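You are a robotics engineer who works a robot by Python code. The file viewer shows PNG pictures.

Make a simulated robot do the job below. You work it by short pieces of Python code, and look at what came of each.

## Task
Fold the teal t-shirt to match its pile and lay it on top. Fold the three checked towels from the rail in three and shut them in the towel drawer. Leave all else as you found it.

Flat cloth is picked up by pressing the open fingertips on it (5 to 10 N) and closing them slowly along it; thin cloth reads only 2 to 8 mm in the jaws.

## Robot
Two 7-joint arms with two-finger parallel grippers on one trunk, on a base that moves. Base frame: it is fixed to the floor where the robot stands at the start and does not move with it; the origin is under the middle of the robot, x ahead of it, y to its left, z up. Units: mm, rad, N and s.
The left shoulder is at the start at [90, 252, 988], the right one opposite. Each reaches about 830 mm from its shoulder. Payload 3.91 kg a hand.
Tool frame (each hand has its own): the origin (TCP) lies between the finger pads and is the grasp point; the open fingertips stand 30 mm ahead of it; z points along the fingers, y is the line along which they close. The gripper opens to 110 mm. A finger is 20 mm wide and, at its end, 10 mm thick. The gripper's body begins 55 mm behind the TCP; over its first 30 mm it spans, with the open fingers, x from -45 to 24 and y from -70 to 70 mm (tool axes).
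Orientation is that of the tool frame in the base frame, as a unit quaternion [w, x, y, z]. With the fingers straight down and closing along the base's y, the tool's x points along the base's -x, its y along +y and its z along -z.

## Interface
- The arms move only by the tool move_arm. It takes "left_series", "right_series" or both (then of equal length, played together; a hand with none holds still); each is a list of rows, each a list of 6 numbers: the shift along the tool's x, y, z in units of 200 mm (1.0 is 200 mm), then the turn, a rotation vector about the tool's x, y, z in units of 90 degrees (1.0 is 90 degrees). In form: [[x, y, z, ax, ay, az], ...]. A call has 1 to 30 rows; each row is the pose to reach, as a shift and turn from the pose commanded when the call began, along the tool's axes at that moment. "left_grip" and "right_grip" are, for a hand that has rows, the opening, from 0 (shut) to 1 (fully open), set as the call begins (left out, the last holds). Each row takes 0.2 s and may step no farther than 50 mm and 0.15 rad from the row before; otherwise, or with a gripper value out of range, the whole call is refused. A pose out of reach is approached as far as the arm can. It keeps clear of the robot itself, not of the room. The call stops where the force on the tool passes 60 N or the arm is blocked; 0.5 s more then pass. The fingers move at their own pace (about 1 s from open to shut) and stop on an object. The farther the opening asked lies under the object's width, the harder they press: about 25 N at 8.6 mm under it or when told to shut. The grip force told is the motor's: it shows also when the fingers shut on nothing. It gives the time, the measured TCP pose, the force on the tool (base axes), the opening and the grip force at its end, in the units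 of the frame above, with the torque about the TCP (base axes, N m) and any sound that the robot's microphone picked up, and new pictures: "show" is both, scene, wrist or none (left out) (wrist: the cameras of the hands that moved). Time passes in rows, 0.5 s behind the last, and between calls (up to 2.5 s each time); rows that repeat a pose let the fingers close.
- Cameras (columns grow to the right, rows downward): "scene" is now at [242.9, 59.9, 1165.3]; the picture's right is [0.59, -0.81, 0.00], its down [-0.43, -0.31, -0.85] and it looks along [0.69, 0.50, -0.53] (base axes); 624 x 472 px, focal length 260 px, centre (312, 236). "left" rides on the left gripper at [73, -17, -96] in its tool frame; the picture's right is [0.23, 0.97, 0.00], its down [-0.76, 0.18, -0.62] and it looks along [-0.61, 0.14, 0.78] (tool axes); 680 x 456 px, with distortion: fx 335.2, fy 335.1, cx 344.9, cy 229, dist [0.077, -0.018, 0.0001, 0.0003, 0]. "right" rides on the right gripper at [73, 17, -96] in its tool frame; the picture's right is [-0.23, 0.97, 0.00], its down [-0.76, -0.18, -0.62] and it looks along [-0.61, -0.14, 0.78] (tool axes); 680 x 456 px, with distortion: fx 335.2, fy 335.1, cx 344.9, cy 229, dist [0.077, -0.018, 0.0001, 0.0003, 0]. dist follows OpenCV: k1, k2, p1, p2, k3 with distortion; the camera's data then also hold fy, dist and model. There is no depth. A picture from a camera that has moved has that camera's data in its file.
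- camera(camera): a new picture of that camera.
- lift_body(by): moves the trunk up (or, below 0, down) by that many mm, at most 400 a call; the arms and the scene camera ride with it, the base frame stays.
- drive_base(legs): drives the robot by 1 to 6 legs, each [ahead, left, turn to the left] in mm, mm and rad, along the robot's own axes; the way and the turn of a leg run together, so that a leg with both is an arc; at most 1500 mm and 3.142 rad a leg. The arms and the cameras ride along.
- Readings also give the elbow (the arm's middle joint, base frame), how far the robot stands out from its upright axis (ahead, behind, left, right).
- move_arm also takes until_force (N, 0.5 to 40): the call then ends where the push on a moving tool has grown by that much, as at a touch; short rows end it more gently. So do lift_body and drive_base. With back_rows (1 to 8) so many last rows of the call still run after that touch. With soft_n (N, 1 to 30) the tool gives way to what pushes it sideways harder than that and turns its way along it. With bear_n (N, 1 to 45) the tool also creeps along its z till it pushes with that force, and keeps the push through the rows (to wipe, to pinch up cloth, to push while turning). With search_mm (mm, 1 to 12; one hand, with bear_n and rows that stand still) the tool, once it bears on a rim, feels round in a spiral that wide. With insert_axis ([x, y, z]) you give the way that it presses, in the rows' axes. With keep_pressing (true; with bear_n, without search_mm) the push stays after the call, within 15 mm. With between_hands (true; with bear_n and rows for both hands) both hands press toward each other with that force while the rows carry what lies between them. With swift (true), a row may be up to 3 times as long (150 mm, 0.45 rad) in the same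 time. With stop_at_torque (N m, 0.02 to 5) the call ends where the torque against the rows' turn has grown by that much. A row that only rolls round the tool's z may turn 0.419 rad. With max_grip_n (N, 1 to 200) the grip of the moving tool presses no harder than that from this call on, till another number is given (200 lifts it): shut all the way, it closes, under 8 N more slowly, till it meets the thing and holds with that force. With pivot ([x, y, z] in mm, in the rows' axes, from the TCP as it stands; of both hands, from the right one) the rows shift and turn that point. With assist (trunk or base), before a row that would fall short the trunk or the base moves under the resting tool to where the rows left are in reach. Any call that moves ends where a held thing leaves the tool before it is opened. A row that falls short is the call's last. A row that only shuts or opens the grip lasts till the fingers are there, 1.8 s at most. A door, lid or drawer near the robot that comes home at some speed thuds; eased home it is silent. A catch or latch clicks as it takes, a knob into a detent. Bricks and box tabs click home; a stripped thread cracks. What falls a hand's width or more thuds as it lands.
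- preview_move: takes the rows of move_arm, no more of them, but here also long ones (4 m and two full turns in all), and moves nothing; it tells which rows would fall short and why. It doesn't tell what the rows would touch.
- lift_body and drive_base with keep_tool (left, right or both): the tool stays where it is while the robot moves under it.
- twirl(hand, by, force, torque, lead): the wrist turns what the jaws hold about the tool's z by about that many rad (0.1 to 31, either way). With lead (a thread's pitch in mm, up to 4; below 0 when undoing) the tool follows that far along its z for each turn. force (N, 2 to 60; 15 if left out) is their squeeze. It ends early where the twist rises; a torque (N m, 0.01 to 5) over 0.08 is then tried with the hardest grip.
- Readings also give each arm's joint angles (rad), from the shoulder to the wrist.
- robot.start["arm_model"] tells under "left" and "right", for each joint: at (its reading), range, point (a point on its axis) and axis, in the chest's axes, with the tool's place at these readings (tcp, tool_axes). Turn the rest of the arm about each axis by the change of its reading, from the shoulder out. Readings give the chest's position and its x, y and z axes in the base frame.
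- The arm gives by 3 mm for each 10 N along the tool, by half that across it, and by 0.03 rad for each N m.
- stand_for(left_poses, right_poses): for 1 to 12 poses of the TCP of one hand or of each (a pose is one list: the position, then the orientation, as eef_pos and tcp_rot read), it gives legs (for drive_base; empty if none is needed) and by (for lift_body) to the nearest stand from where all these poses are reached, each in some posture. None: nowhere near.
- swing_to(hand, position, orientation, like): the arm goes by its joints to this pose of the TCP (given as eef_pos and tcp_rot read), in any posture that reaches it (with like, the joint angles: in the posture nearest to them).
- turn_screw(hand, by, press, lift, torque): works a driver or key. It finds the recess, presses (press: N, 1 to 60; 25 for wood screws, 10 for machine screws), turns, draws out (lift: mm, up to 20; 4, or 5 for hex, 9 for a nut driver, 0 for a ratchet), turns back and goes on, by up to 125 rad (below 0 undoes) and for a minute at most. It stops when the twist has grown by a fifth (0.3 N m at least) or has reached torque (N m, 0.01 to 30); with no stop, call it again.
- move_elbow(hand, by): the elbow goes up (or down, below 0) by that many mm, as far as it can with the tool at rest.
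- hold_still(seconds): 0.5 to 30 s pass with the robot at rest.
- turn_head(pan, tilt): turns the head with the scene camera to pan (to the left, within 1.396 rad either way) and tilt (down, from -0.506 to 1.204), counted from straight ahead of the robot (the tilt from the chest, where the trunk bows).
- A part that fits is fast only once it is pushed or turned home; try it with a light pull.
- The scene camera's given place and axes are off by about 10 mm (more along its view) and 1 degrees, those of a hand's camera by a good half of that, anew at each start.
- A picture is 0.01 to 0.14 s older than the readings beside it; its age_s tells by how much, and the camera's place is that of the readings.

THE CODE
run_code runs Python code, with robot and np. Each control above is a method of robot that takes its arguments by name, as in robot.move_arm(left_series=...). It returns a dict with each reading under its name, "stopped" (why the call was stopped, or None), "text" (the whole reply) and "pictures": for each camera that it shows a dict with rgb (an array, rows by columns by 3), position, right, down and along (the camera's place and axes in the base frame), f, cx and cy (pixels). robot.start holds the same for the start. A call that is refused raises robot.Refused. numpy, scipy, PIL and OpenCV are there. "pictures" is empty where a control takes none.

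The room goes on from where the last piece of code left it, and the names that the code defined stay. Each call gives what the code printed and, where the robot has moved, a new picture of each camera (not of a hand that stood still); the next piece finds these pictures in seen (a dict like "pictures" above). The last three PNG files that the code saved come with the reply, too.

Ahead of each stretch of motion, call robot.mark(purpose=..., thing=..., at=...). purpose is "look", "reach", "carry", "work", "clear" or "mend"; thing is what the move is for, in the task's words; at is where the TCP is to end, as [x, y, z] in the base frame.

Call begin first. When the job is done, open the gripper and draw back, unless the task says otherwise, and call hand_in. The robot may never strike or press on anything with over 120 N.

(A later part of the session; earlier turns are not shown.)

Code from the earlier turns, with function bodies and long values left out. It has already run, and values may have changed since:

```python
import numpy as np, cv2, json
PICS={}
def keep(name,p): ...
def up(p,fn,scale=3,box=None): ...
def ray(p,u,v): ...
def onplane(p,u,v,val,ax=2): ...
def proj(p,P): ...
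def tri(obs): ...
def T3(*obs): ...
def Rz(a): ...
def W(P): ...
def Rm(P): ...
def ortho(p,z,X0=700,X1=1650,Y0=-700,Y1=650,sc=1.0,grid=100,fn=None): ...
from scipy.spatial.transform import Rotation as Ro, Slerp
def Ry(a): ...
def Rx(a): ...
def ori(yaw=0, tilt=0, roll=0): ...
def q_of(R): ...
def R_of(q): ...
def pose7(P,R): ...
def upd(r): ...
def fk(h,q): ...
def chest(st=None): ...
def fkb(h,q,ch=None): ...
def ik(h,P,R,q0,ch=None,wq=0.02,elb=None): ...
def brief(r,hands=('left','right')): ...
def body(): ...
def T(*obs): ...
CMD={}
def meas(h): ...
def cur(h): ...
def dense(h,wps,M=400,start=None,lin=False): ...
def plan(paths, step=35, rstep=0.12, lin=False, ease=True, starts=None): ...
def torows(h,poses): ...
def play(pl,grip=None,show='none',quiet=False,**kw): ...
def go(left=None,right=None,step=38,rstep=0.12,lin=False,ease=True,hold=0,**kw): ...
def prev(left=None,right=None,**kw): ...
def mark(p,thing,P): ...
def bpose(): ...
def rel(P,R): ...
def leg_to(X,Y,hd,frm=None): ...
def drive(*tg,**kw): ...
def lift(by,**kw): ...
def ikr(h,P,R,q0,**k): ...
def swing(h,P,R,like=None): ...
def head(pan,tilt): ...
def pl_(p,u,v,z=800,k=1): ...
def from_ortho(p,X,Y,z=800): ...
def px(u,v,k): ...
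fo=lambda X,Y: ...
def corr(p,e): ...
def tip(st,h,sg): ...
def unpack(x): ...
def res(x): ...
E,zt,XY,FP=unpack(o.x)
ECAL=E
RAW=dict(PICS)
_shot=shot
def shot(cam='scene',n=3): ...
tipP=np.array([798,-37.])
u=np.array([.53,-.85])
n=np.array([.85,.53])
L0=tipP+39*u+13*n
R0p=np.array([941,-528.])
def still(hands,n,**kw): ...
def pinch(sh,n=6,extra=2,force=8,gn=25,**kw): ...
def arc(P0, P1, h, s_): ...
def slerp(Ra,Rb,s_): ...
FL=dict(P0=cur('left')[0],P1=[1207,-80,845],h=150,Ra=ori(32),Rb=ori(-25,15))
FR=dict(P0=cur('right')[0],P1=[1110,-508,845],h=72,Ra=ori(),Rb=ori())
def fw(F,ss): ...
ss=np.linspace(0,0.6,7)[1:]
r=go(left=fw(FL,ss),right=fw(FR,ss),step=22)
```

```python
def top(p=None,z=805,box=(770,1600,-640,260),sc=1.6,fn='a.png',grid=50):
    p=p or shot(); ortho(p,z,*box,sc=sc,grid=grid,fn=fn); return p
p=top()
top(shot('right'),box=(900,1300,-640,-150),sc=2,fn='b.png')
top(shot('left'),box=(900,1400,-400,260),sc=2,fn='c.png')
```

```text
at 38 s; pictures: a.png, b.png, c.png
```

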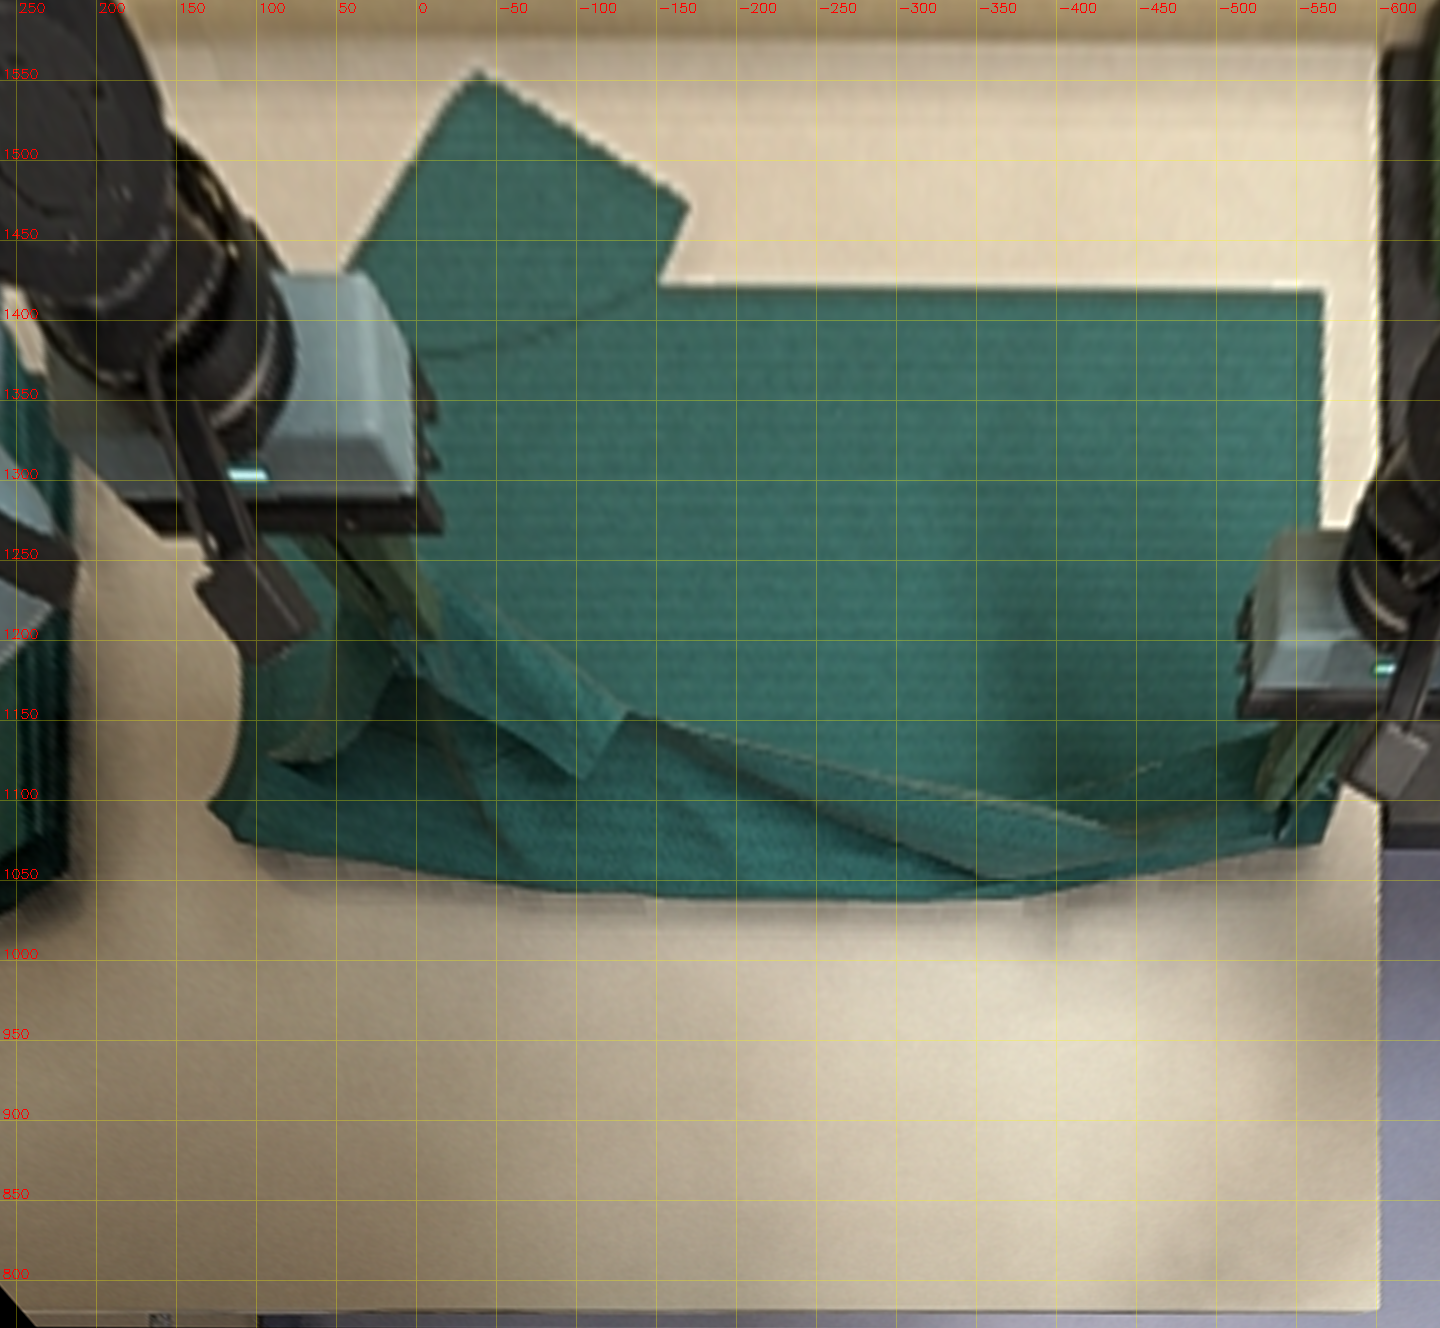

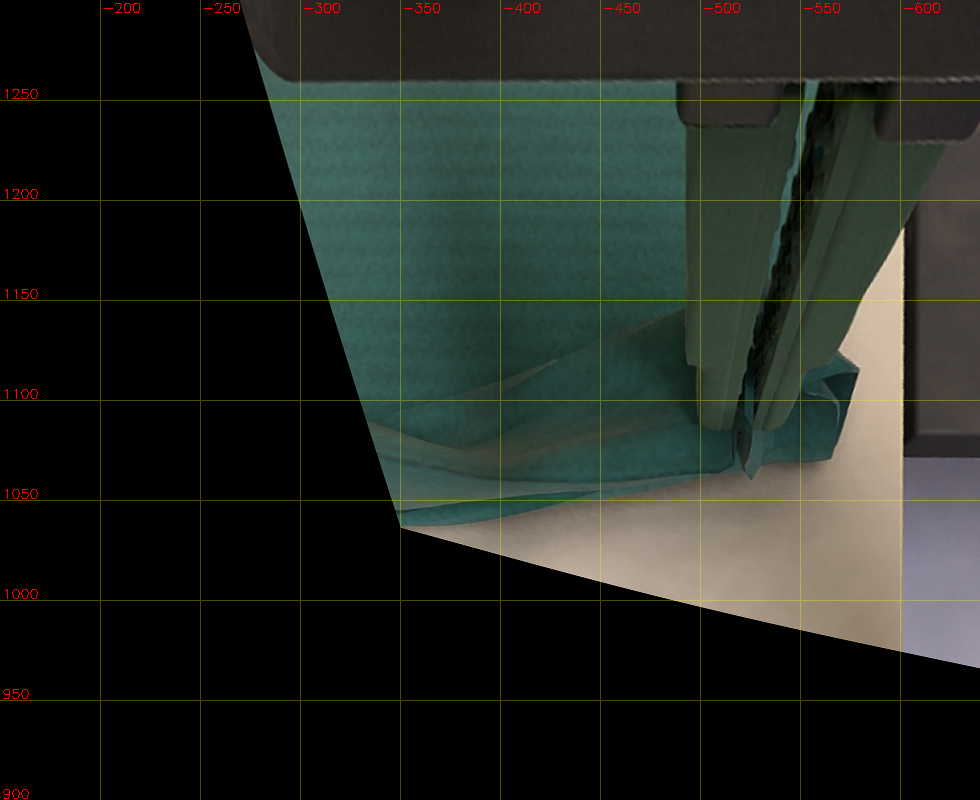

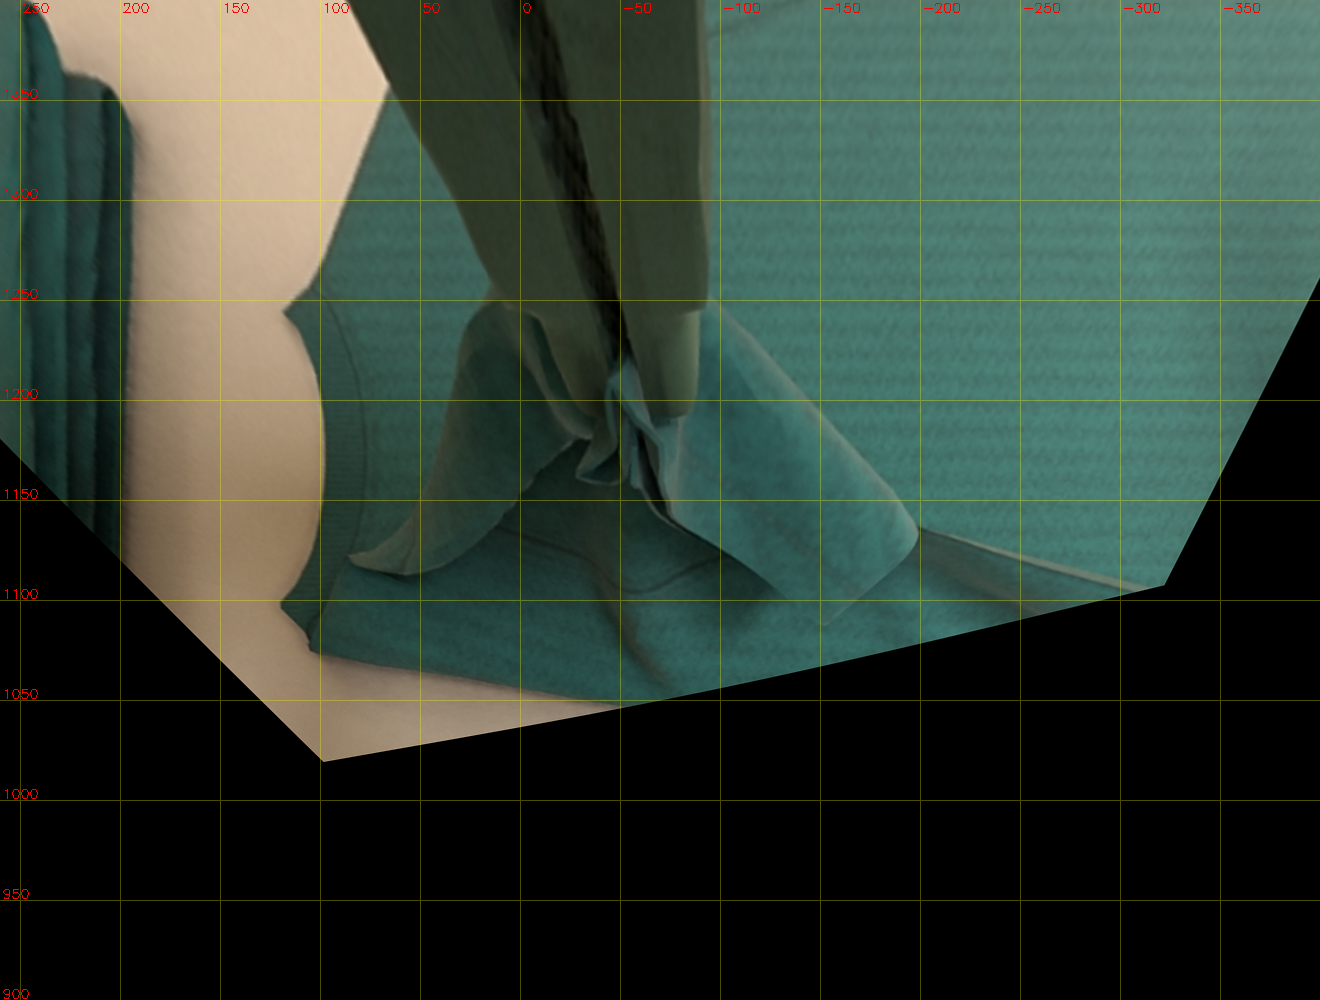

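```python
mark('mend','teal t-shirt',[865,-68,865])
r=go(left=[([990,-72,965],ori(12,2)),([915,-68,925],ori(24)),([862,-68,865],ori(30))],
     right=[([1010,-512,892],ori()),([975,-518,875],ori()),([948,-522,850],ori())],step=24,grip=0,max_grip_n=200)
p=top()
```

```text
t 41.0 stopped: None
  left room [862.  -68.4 862.5] F [ 0.2 -0.2  0.1] w 3.8 g 25.2 q [ 1.    0.96 -1.17  2.29  0.99 -1.61  1.74] elb [ 731.  211. 1056.]
  right room [ 947.1 -521.6  847.7] F [-0.6  1.   0.4] w 4.6 g 6.8 q [ 1.55  0.86 -1.73  1.98 -1.94  1.29 -1.96] elb [ 811. -781. 1133.]
  ! left joints allow a turn about the tool's z of: [4.887, -1.571]
  ! right joints allow a turn about the tool's z of: [5.411, -1.047]
at 41 s; pictures: scene, right, left, a.png
```

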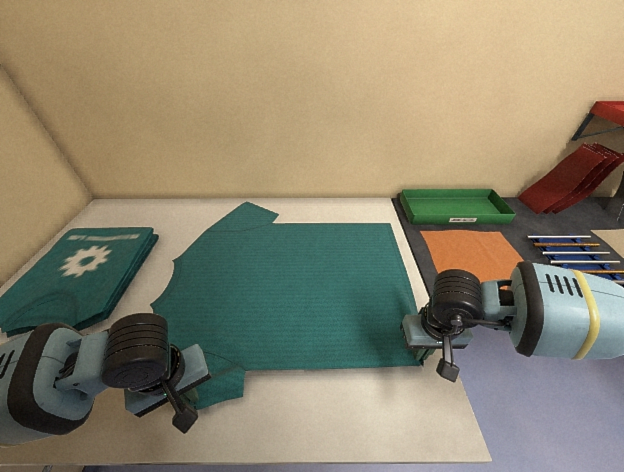

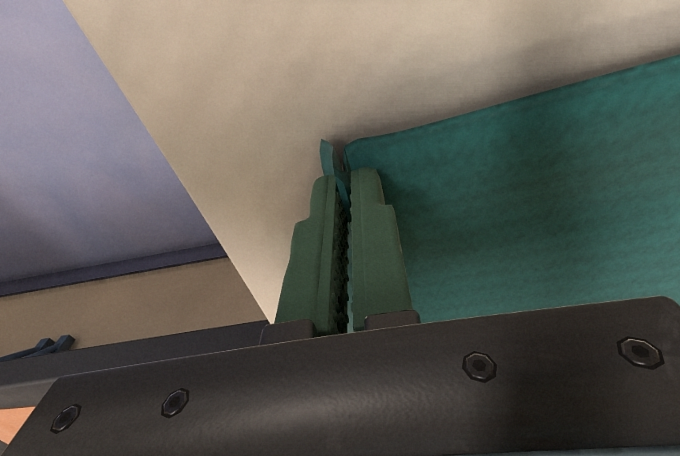

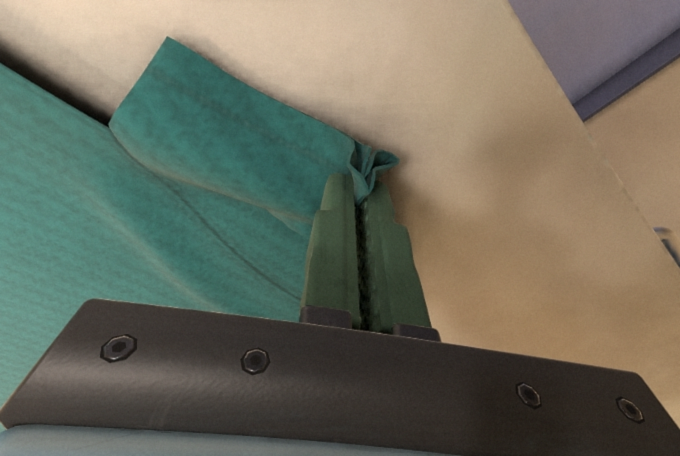

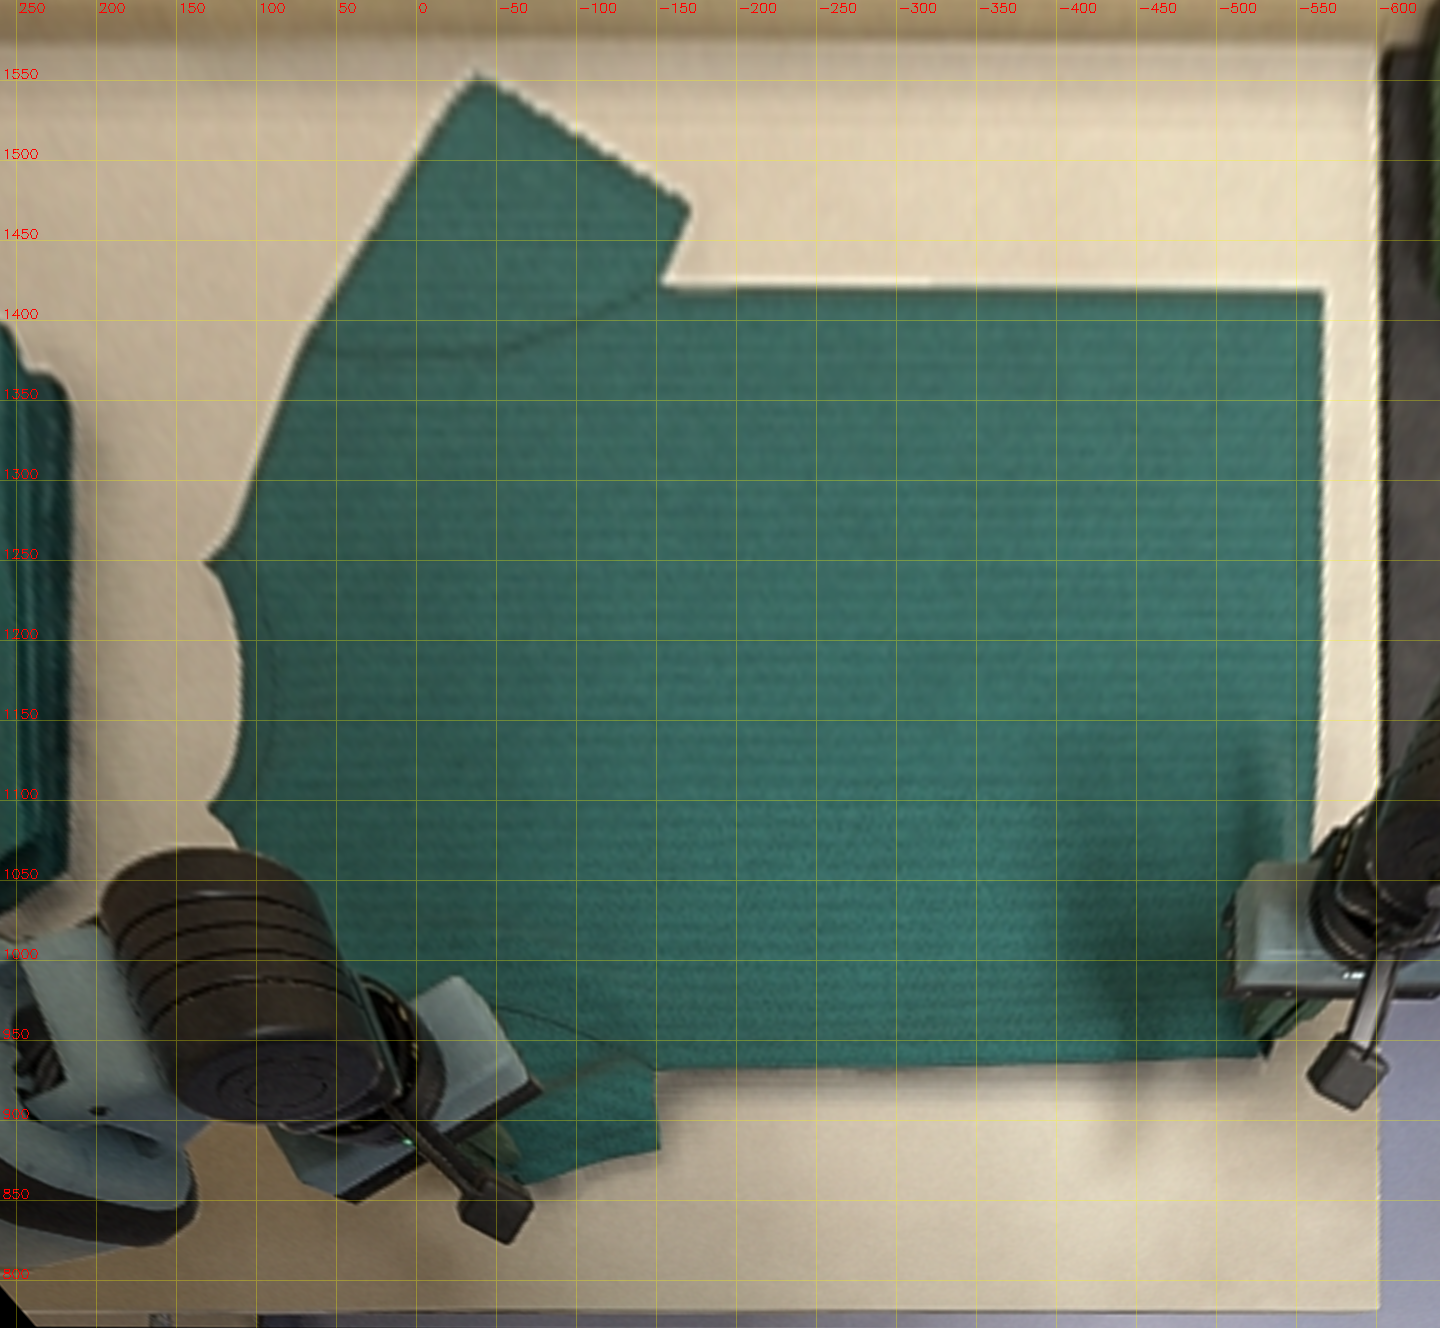

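```python
mark('work','teal t-shirt',[1160,-64,860])
r=go(left=[([935,-66,912],ori(22)),([1015,-64,938],ori(8)),([1095,-64,912],ori(-8,3)),([1155,-64,865],ori(-18,6))],
     right=[([980,-522,868],ori()),([1015,-521,874],ori()),([1050,-521,866],ori()),([1075,-521,850],ori())],step=24)
p=top()
```

```text
t 45.0 stopped: None
  left room [1154.2  -64.3  862.1] F [-0.3 -0.3 -0.4] w 3.8 g 25.2 q [ 1.4   0.48 -1.2   1.12  1.11 -1.41  0.27] elb [ 864.   85. 1083.]
  right room [1075.1 -521.1  847.8] F [-0.8  0.8  0.6] w 4.6 g 6.5 q [ 1.58  0.63 -1.65  1.44 -1.78  1.29 -2.3 ] elb [ 859. -721. 1129.]
  ! left joints allow a turn about the tool's z of: [3.316, -3.491]
  ! right joints allow a turn about the tool's z of: [5.411, -0.698]
at 46 s; pictures: scene, right, left, a.png
```

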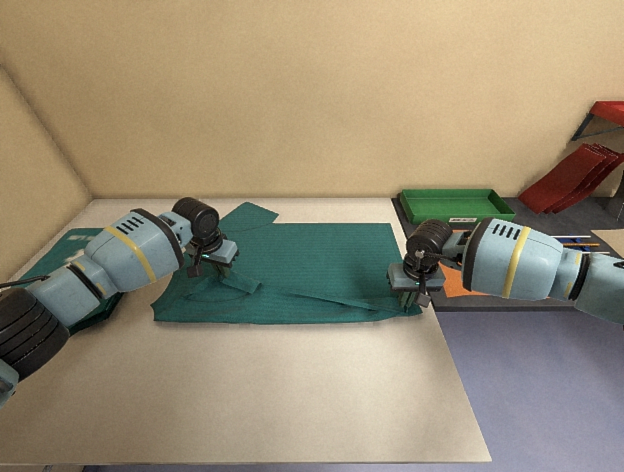

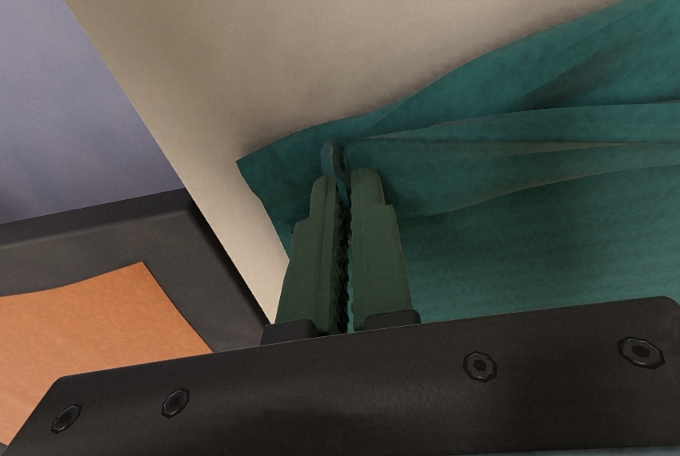

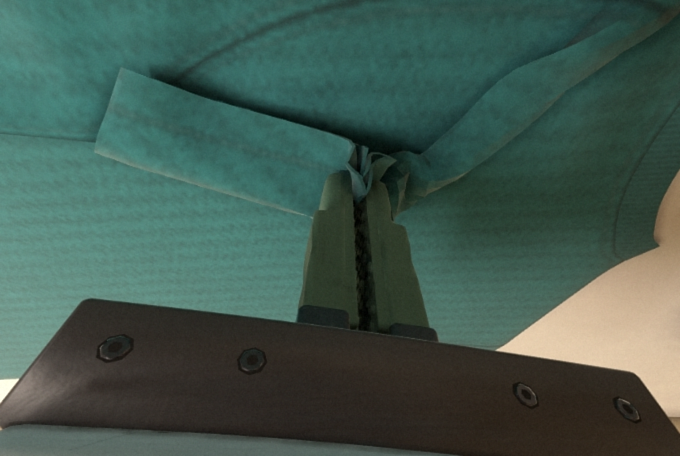

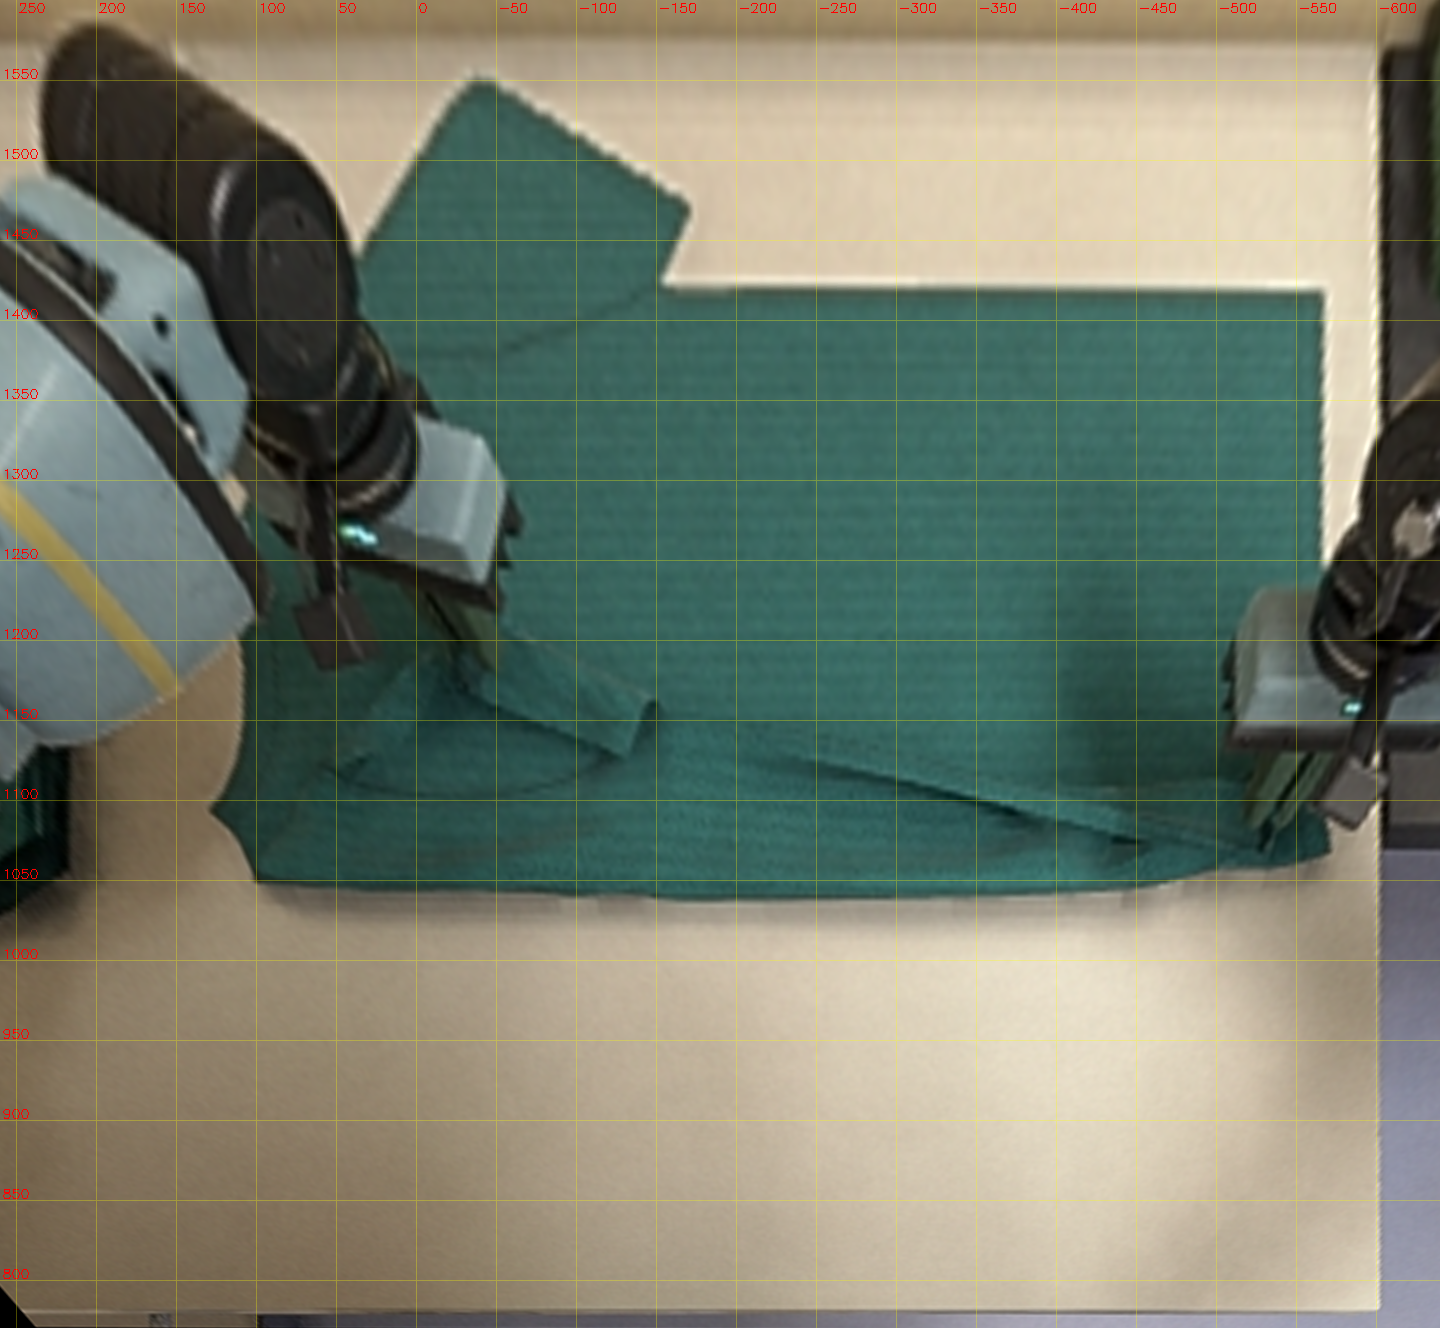

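```python
mark('work','teal t-shirt',[1162,-62,846])
r=go(left=[([1162,-62,846],ori(-22,6))],right=[([1074,-523,843],ori())],step=12)
mark('clear','teal t-shirt',[1180,-20,930])
r=go(left=[([1167,-54,847],None),([1175,-42,850],None)],right=[([1076,-532,844],None),([1080,-543,847],None)],step=6,grip=50,ease=False,quiet=True)
r=go(left=[([1180,-38,880],None),([1150,20,940],ori(-25,15))],right=[([1085,-548,880],None),([1070,-590,940],ori(0,15))],step=30)
p=top()
```

```text
t 46.4 stopped: None
  left room [1161.7  -61.6  843.6] F [-0.6 -0.8  0. ] w 3.8 g 25.0 q [ 1.4   0.44 -1.21  1.02  1.12 -1.36  0.14] elb [ 867.   74. 1078.]
  right room [1074.4 -522.8  841.3] F [-0.5  0.9  1.5] w 4.6 g 6.8 q [ 1.57  0.63 -1.66  1.43 -1.78  1.28 -2.3 ] elb [ 859. -721. 1126.]
  ! left joints allow a turn about the tool's z of: [3.142, -2.967]
  ! right joints allow a turn about the tool's z of: [5.411, -0.698]
t 49.5 stopped: None
  left room [1149.4   19.8  938. ] F [-0.4 -0.2  0.2] w 49.8 g 0.0 q [ 1.42  0.76 -1.1   1.37  1.21 -1.38  0.08] elb [ 823.  167. 1112.]
  right room [1070.  -589.8  938.1] F [-0.  -0.1  0.3] w 49.6 g 0.1 q [ 1.69  0.94 -1.6   1.79 -1.92  1.25 -2.23] elb [ 802. -801. 1172.]
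  ! left joints allow a turn about the tool's z of: [3.142, -4.014]
  ! right joints allow a turn about the tool's z of: [5.411, -0.698]
at 50 s; pictures: scene, right, left, a.png
```

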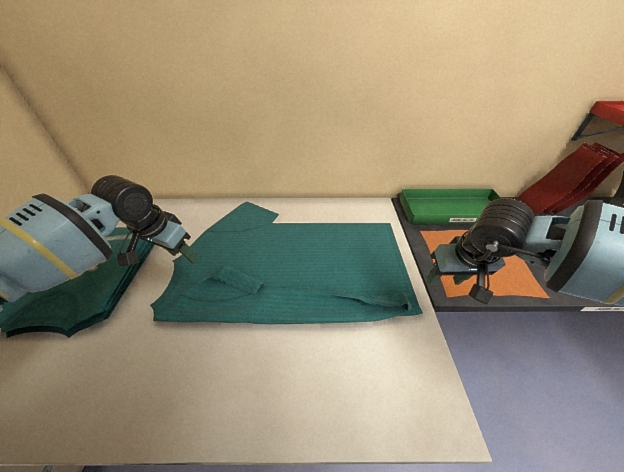

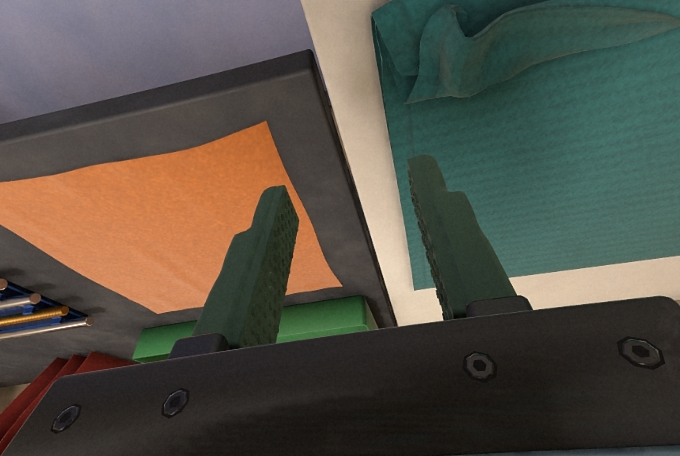

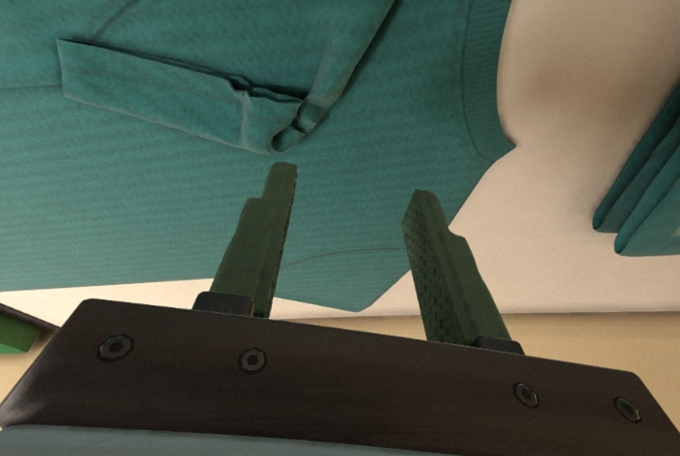

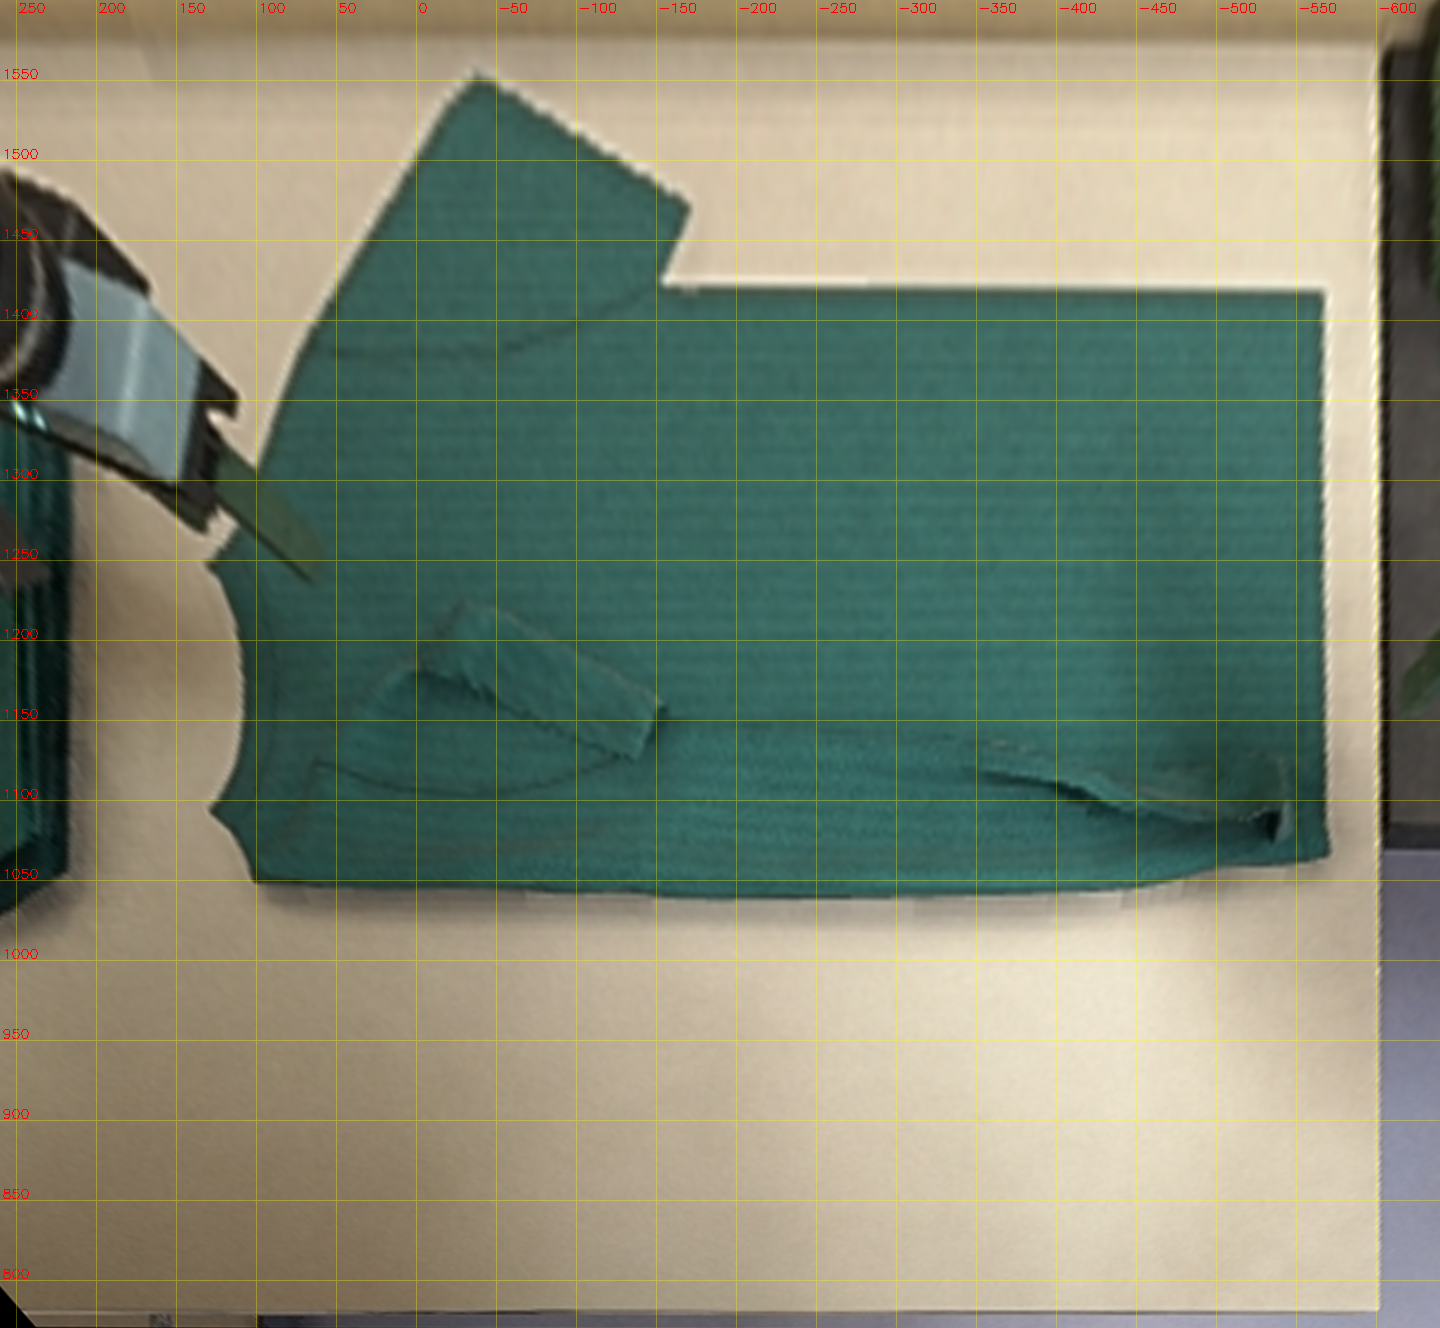

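```python
pr=shot('right'); up(pr,'a.png',4,(340,0,680,200))
up(p,'b.png',8,(300,270,440,335))
for t in (30,35,40):
    for yw in (-32,-15,0):
        tipL=np.array([1522,-63,803.]); R=ori(yw,t)
        r=robot.stand_for(left_poses=[pose7(tipL-30*R[:,2],R)],right_poses=[pose7([1408-30*np.sin(np.radians(20)),-528,831],ori(0,20))])
        print(t,yw,r['legs'],r['by'])
```

```text
30 -32 None None
30 -15 None None
30 0 None None
35 -32 None None
35 -15 None None
35 0 None None
40 -32 None None
40 -15 [[150.0, 0.0, 0.0]] -200.0
40 0 [[150.0, 0.0, 0.0]] -200.0
at 50 s; pictures: scene, a.png, b.png
```

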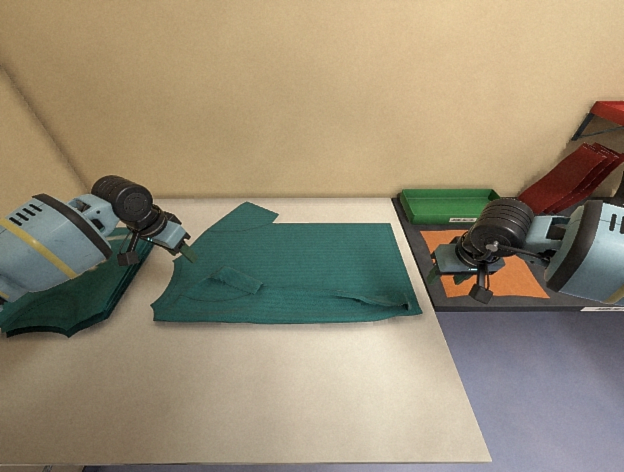

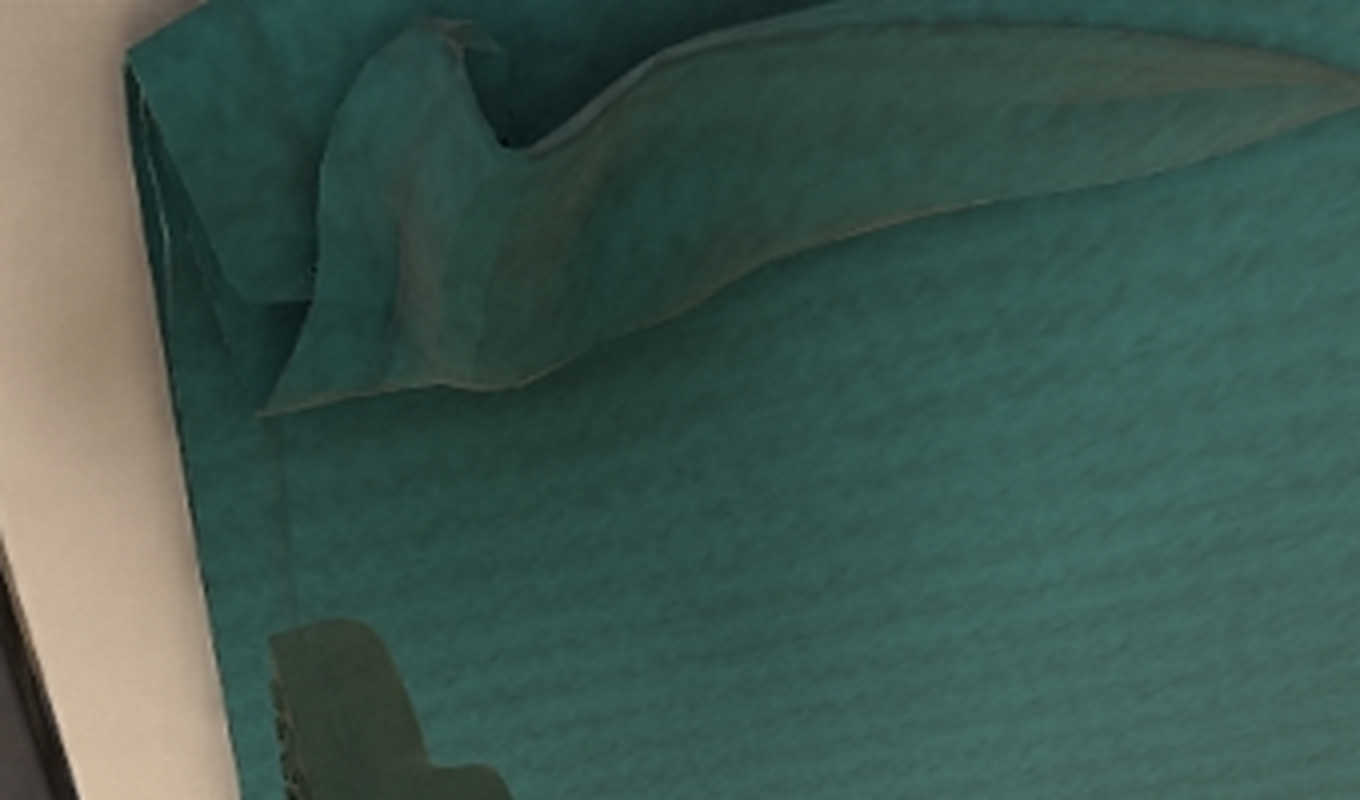

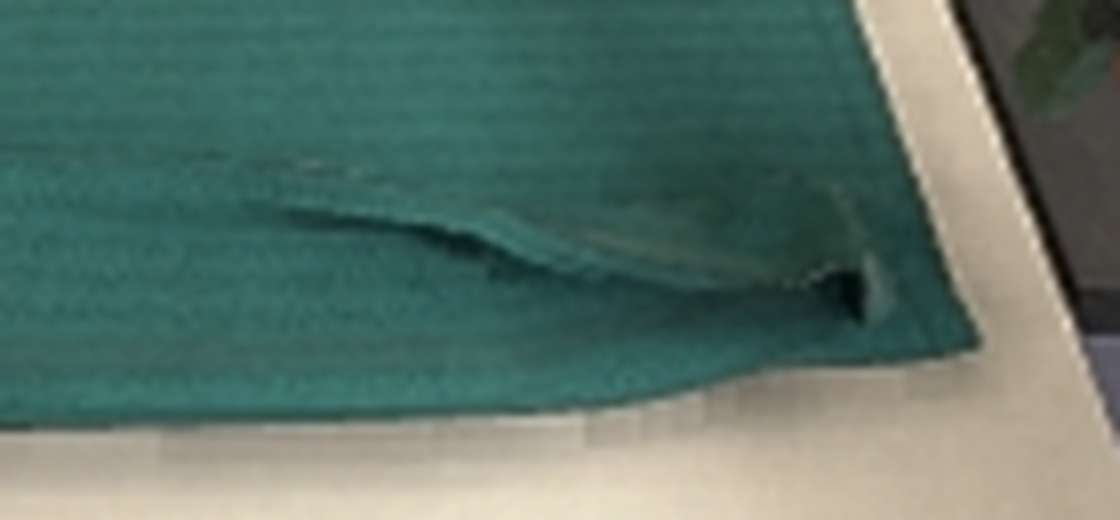

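```python
mark('reach','teal t-shirt',[1060,10,838])
r=go(left=[([1075,12,880],ori(-4,2)),([1060,10,850],ori())],right=[([1067,-490,885],ori(0,2)),([1066,-470,850],ori())],grip=110,step=30,quiet=True)
def press(hands,f=7,n=8):
    r=still(hands,n,bear_n=f)
    for h in hands: CMD[h]=(meas(h)[0],CMD[h][1])
    return r
r=press(('left','right'),5,9)
mark('work','teal t-shirt',[850,10,836])
def shift(sh,step=12,**kw):
    return go(**{h:[(cur(h)[0]+np.array(d,float),None)] for h,d in sh.items()},step=step,**kw)
r=shift({'left':[-45,0,0],'right':[-45,0,0]},bear_n=4)
p=top()
```

```text
t 53.4 stopped: None
  left room [1059.6   10.2  831.4] F [-0.2  0.1  3.1] w 109.6 g 0.1 q [ 1.25  0.78 -1.18  1.48  1.14 -1.45  0.63] elb [ 800.  169. 1070.]
  right room [1065.8 -470.2  834.7] F [-0.7 -0.1  4.5] w 109.9 g 0.0 q [ 1.56  0.53 -1.66  1.44 -1.82  1.29 -2.18] elb [ 872. -691. 1116.]
  ! left joints allow a turn about the tool's z of: [3.665, -2.443]
  ! right joints allow a turn about the tool's z of: [5.76, -0.698]
t 54.9 stopped: None
  left room [1015.5    9.8  831.7] F [1.4 0.  3.5] w 109.7 g 0.3 q [ 1.18  0.88 -1.18  1.68  1.13 -1.45  0.74] elb [ 771.  194. 1071.]
  right room [1021.6 -469.2  835. ] F [ 1.4 -0.2  5. ] w 110.0 g 0.0 q [ 1.55  0.61 -1.68  1.64 -1.88  1.3  -2.05] elb [ 860. -715. 1116.]
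  ! left joints allow a turn about the tool's z of: [3.84, -2.967]
  ! right joints allow a turn about the tool's z of: [5.585, -0.873]
at 55 s; pictures: scene, right, left, a.png
```

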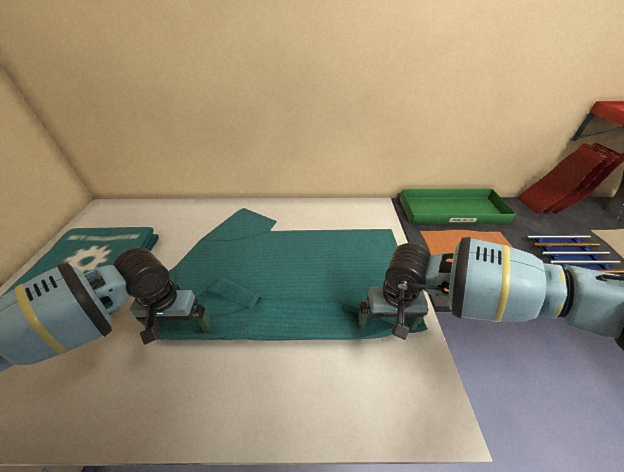

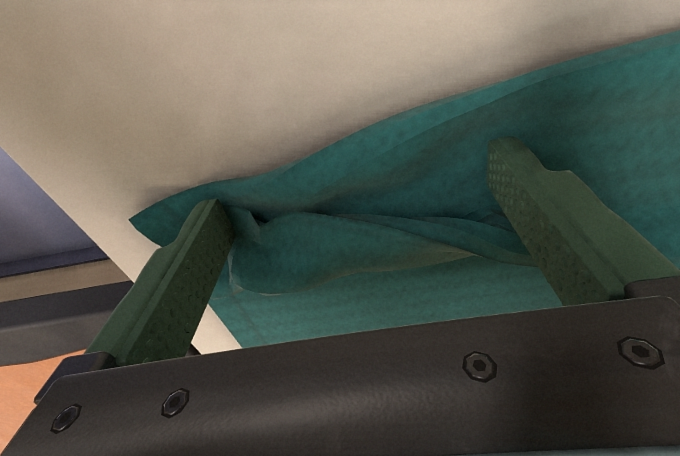

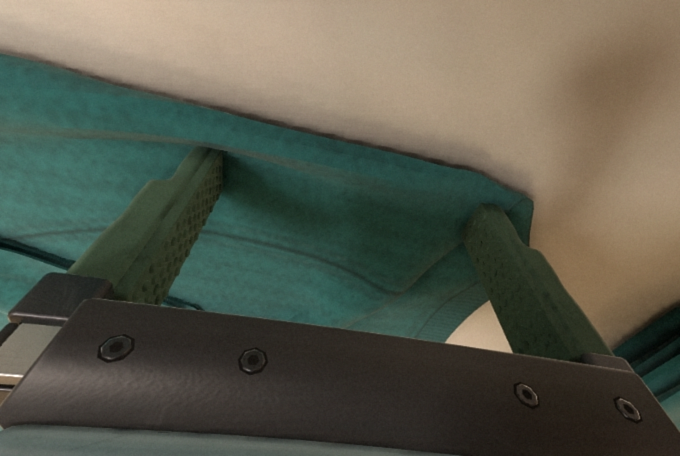

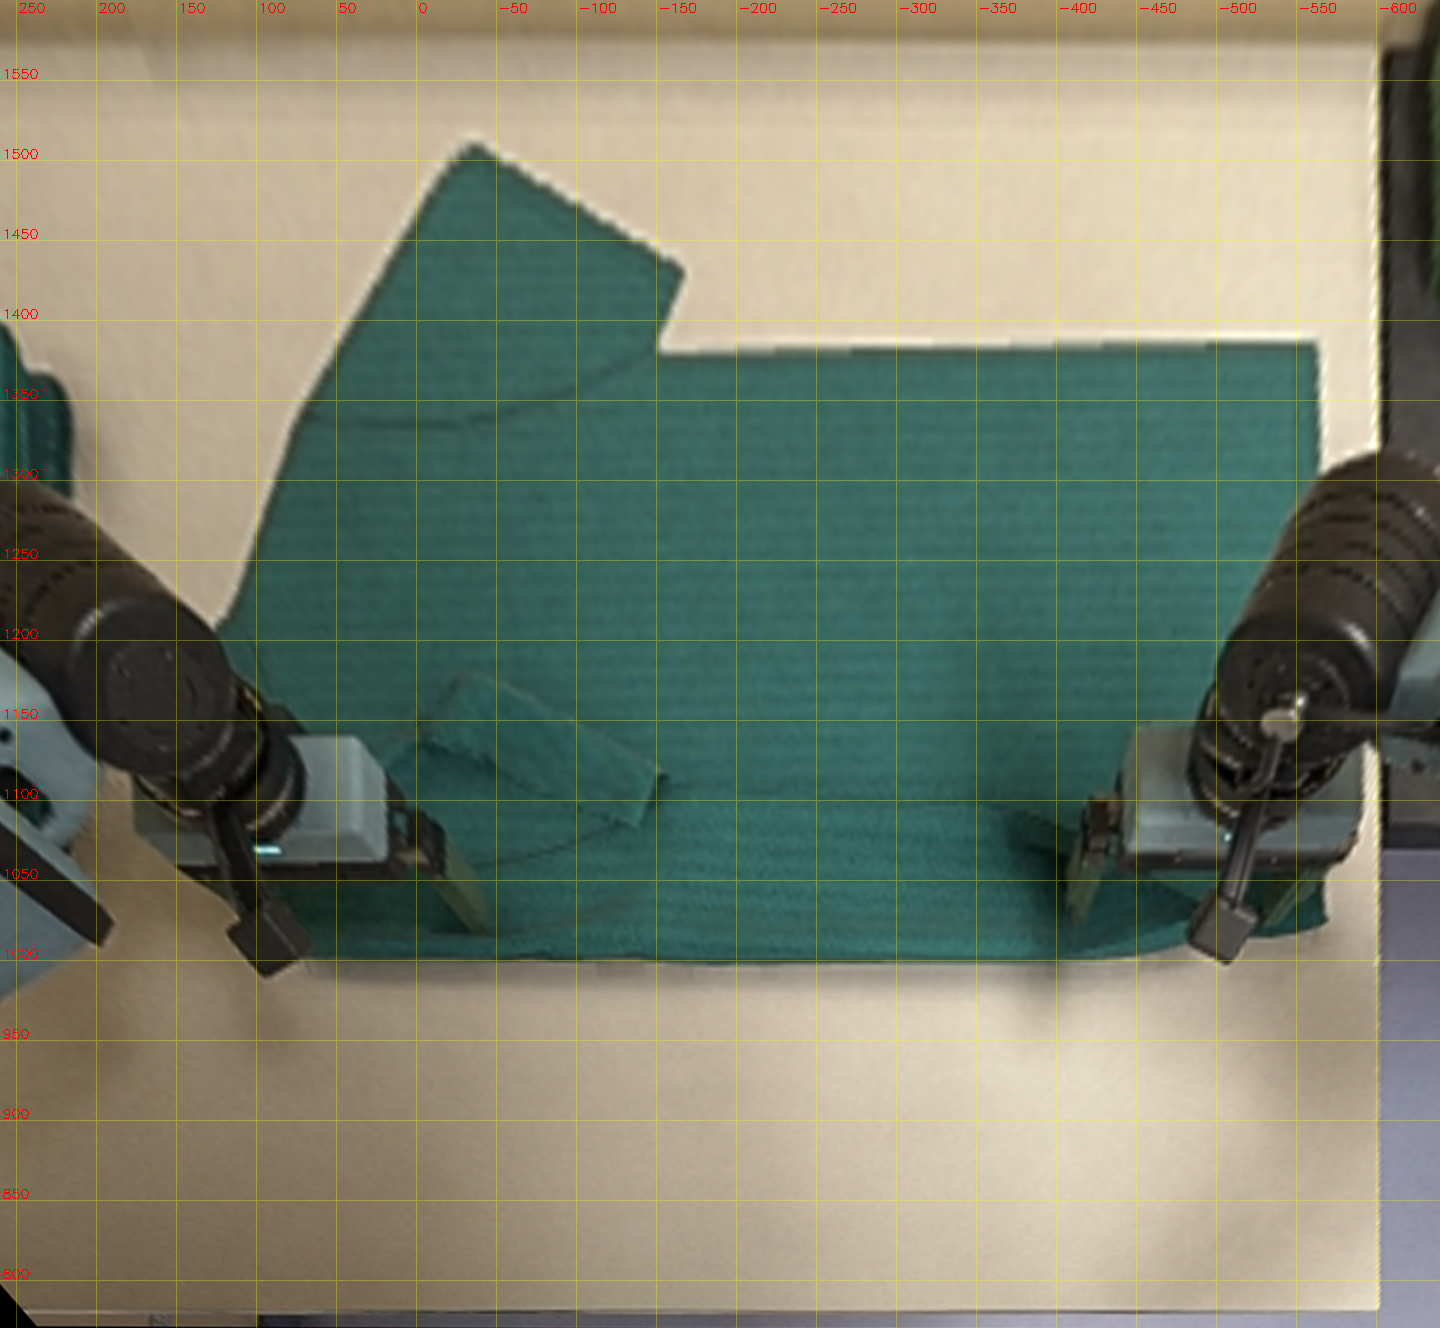

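```python
for h in('left','right'): CMD[h]=(meas(h)[0],ori())
r=shift({'left':[-172,0,0],'right':[-176,0,0]},step=20,bear_n=4)
for h in('left','right'): CMD[h]=(meas(h)[0],ori())
Lw=[([846,10,870],ori(5)),([960,60,935],ori(50)),([1080,60,930],ori(90))]
Rw=[([848,-470,875],ori(-5)),([930,-540,935],ori(-50)),([1020,-570,930],ori(-90))]
prev(left=Lw,right=Rw)
mark('reach','teal t-shirt',[1080,60,930])
r=go(left=Lw,right=Rw,grip=110,step=35,rstep=0.135)
p=top()
```

```text
t 57.4 stopped: None
  left room [843.9  10.1 833.3] F [1.5 0.3 5.4] w 109.6 g 0.0 q [ 0.91  1.22 -1.19  2.27  0.98 -1.36  1.06] elb [ 676.  258. 1102.]
  right room [ 844.8 -469.3  836.3] F [0.9 0.3 5.2] w 110.0 g 0.0 q [ 1.43  0.8  -1.77  2.26 -2.16  1.4  -1.59] elb [ 812. -766. 1098.]
  ! left joints allow a turn about the tool's z of: [4.189, -2.618]
  ! right joints allow a turn about the tool's z of: [5.236, -1.745]
16 rows: every row is in reach
t 60.9 stopped: None
  left room [1078.9   60.   928.5] F [-0.5  0.   0.5] w 109.7 g 0.0 q [ 1.29  0.82 -0.95  1.48  1.16 -1.69  2.08] elb [ 798.  183. 1093.]
  right room [1019.5 -571.2  929. ] F [-0.6  0.3  0.2] w 110.0 g 0.1 q [ 1.57  0.9  -1.45  1.8  -1.78  1.5  -0.67] elb [ 806. -791. 1148.]
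  ! left joints allow a turn about the tool's z of: [5.061, -1.047]
  ! right joints allow a turn about the tool's z of: [3.665, -2.269]
at 61 s; pictures: scene, right, left, a.png
```

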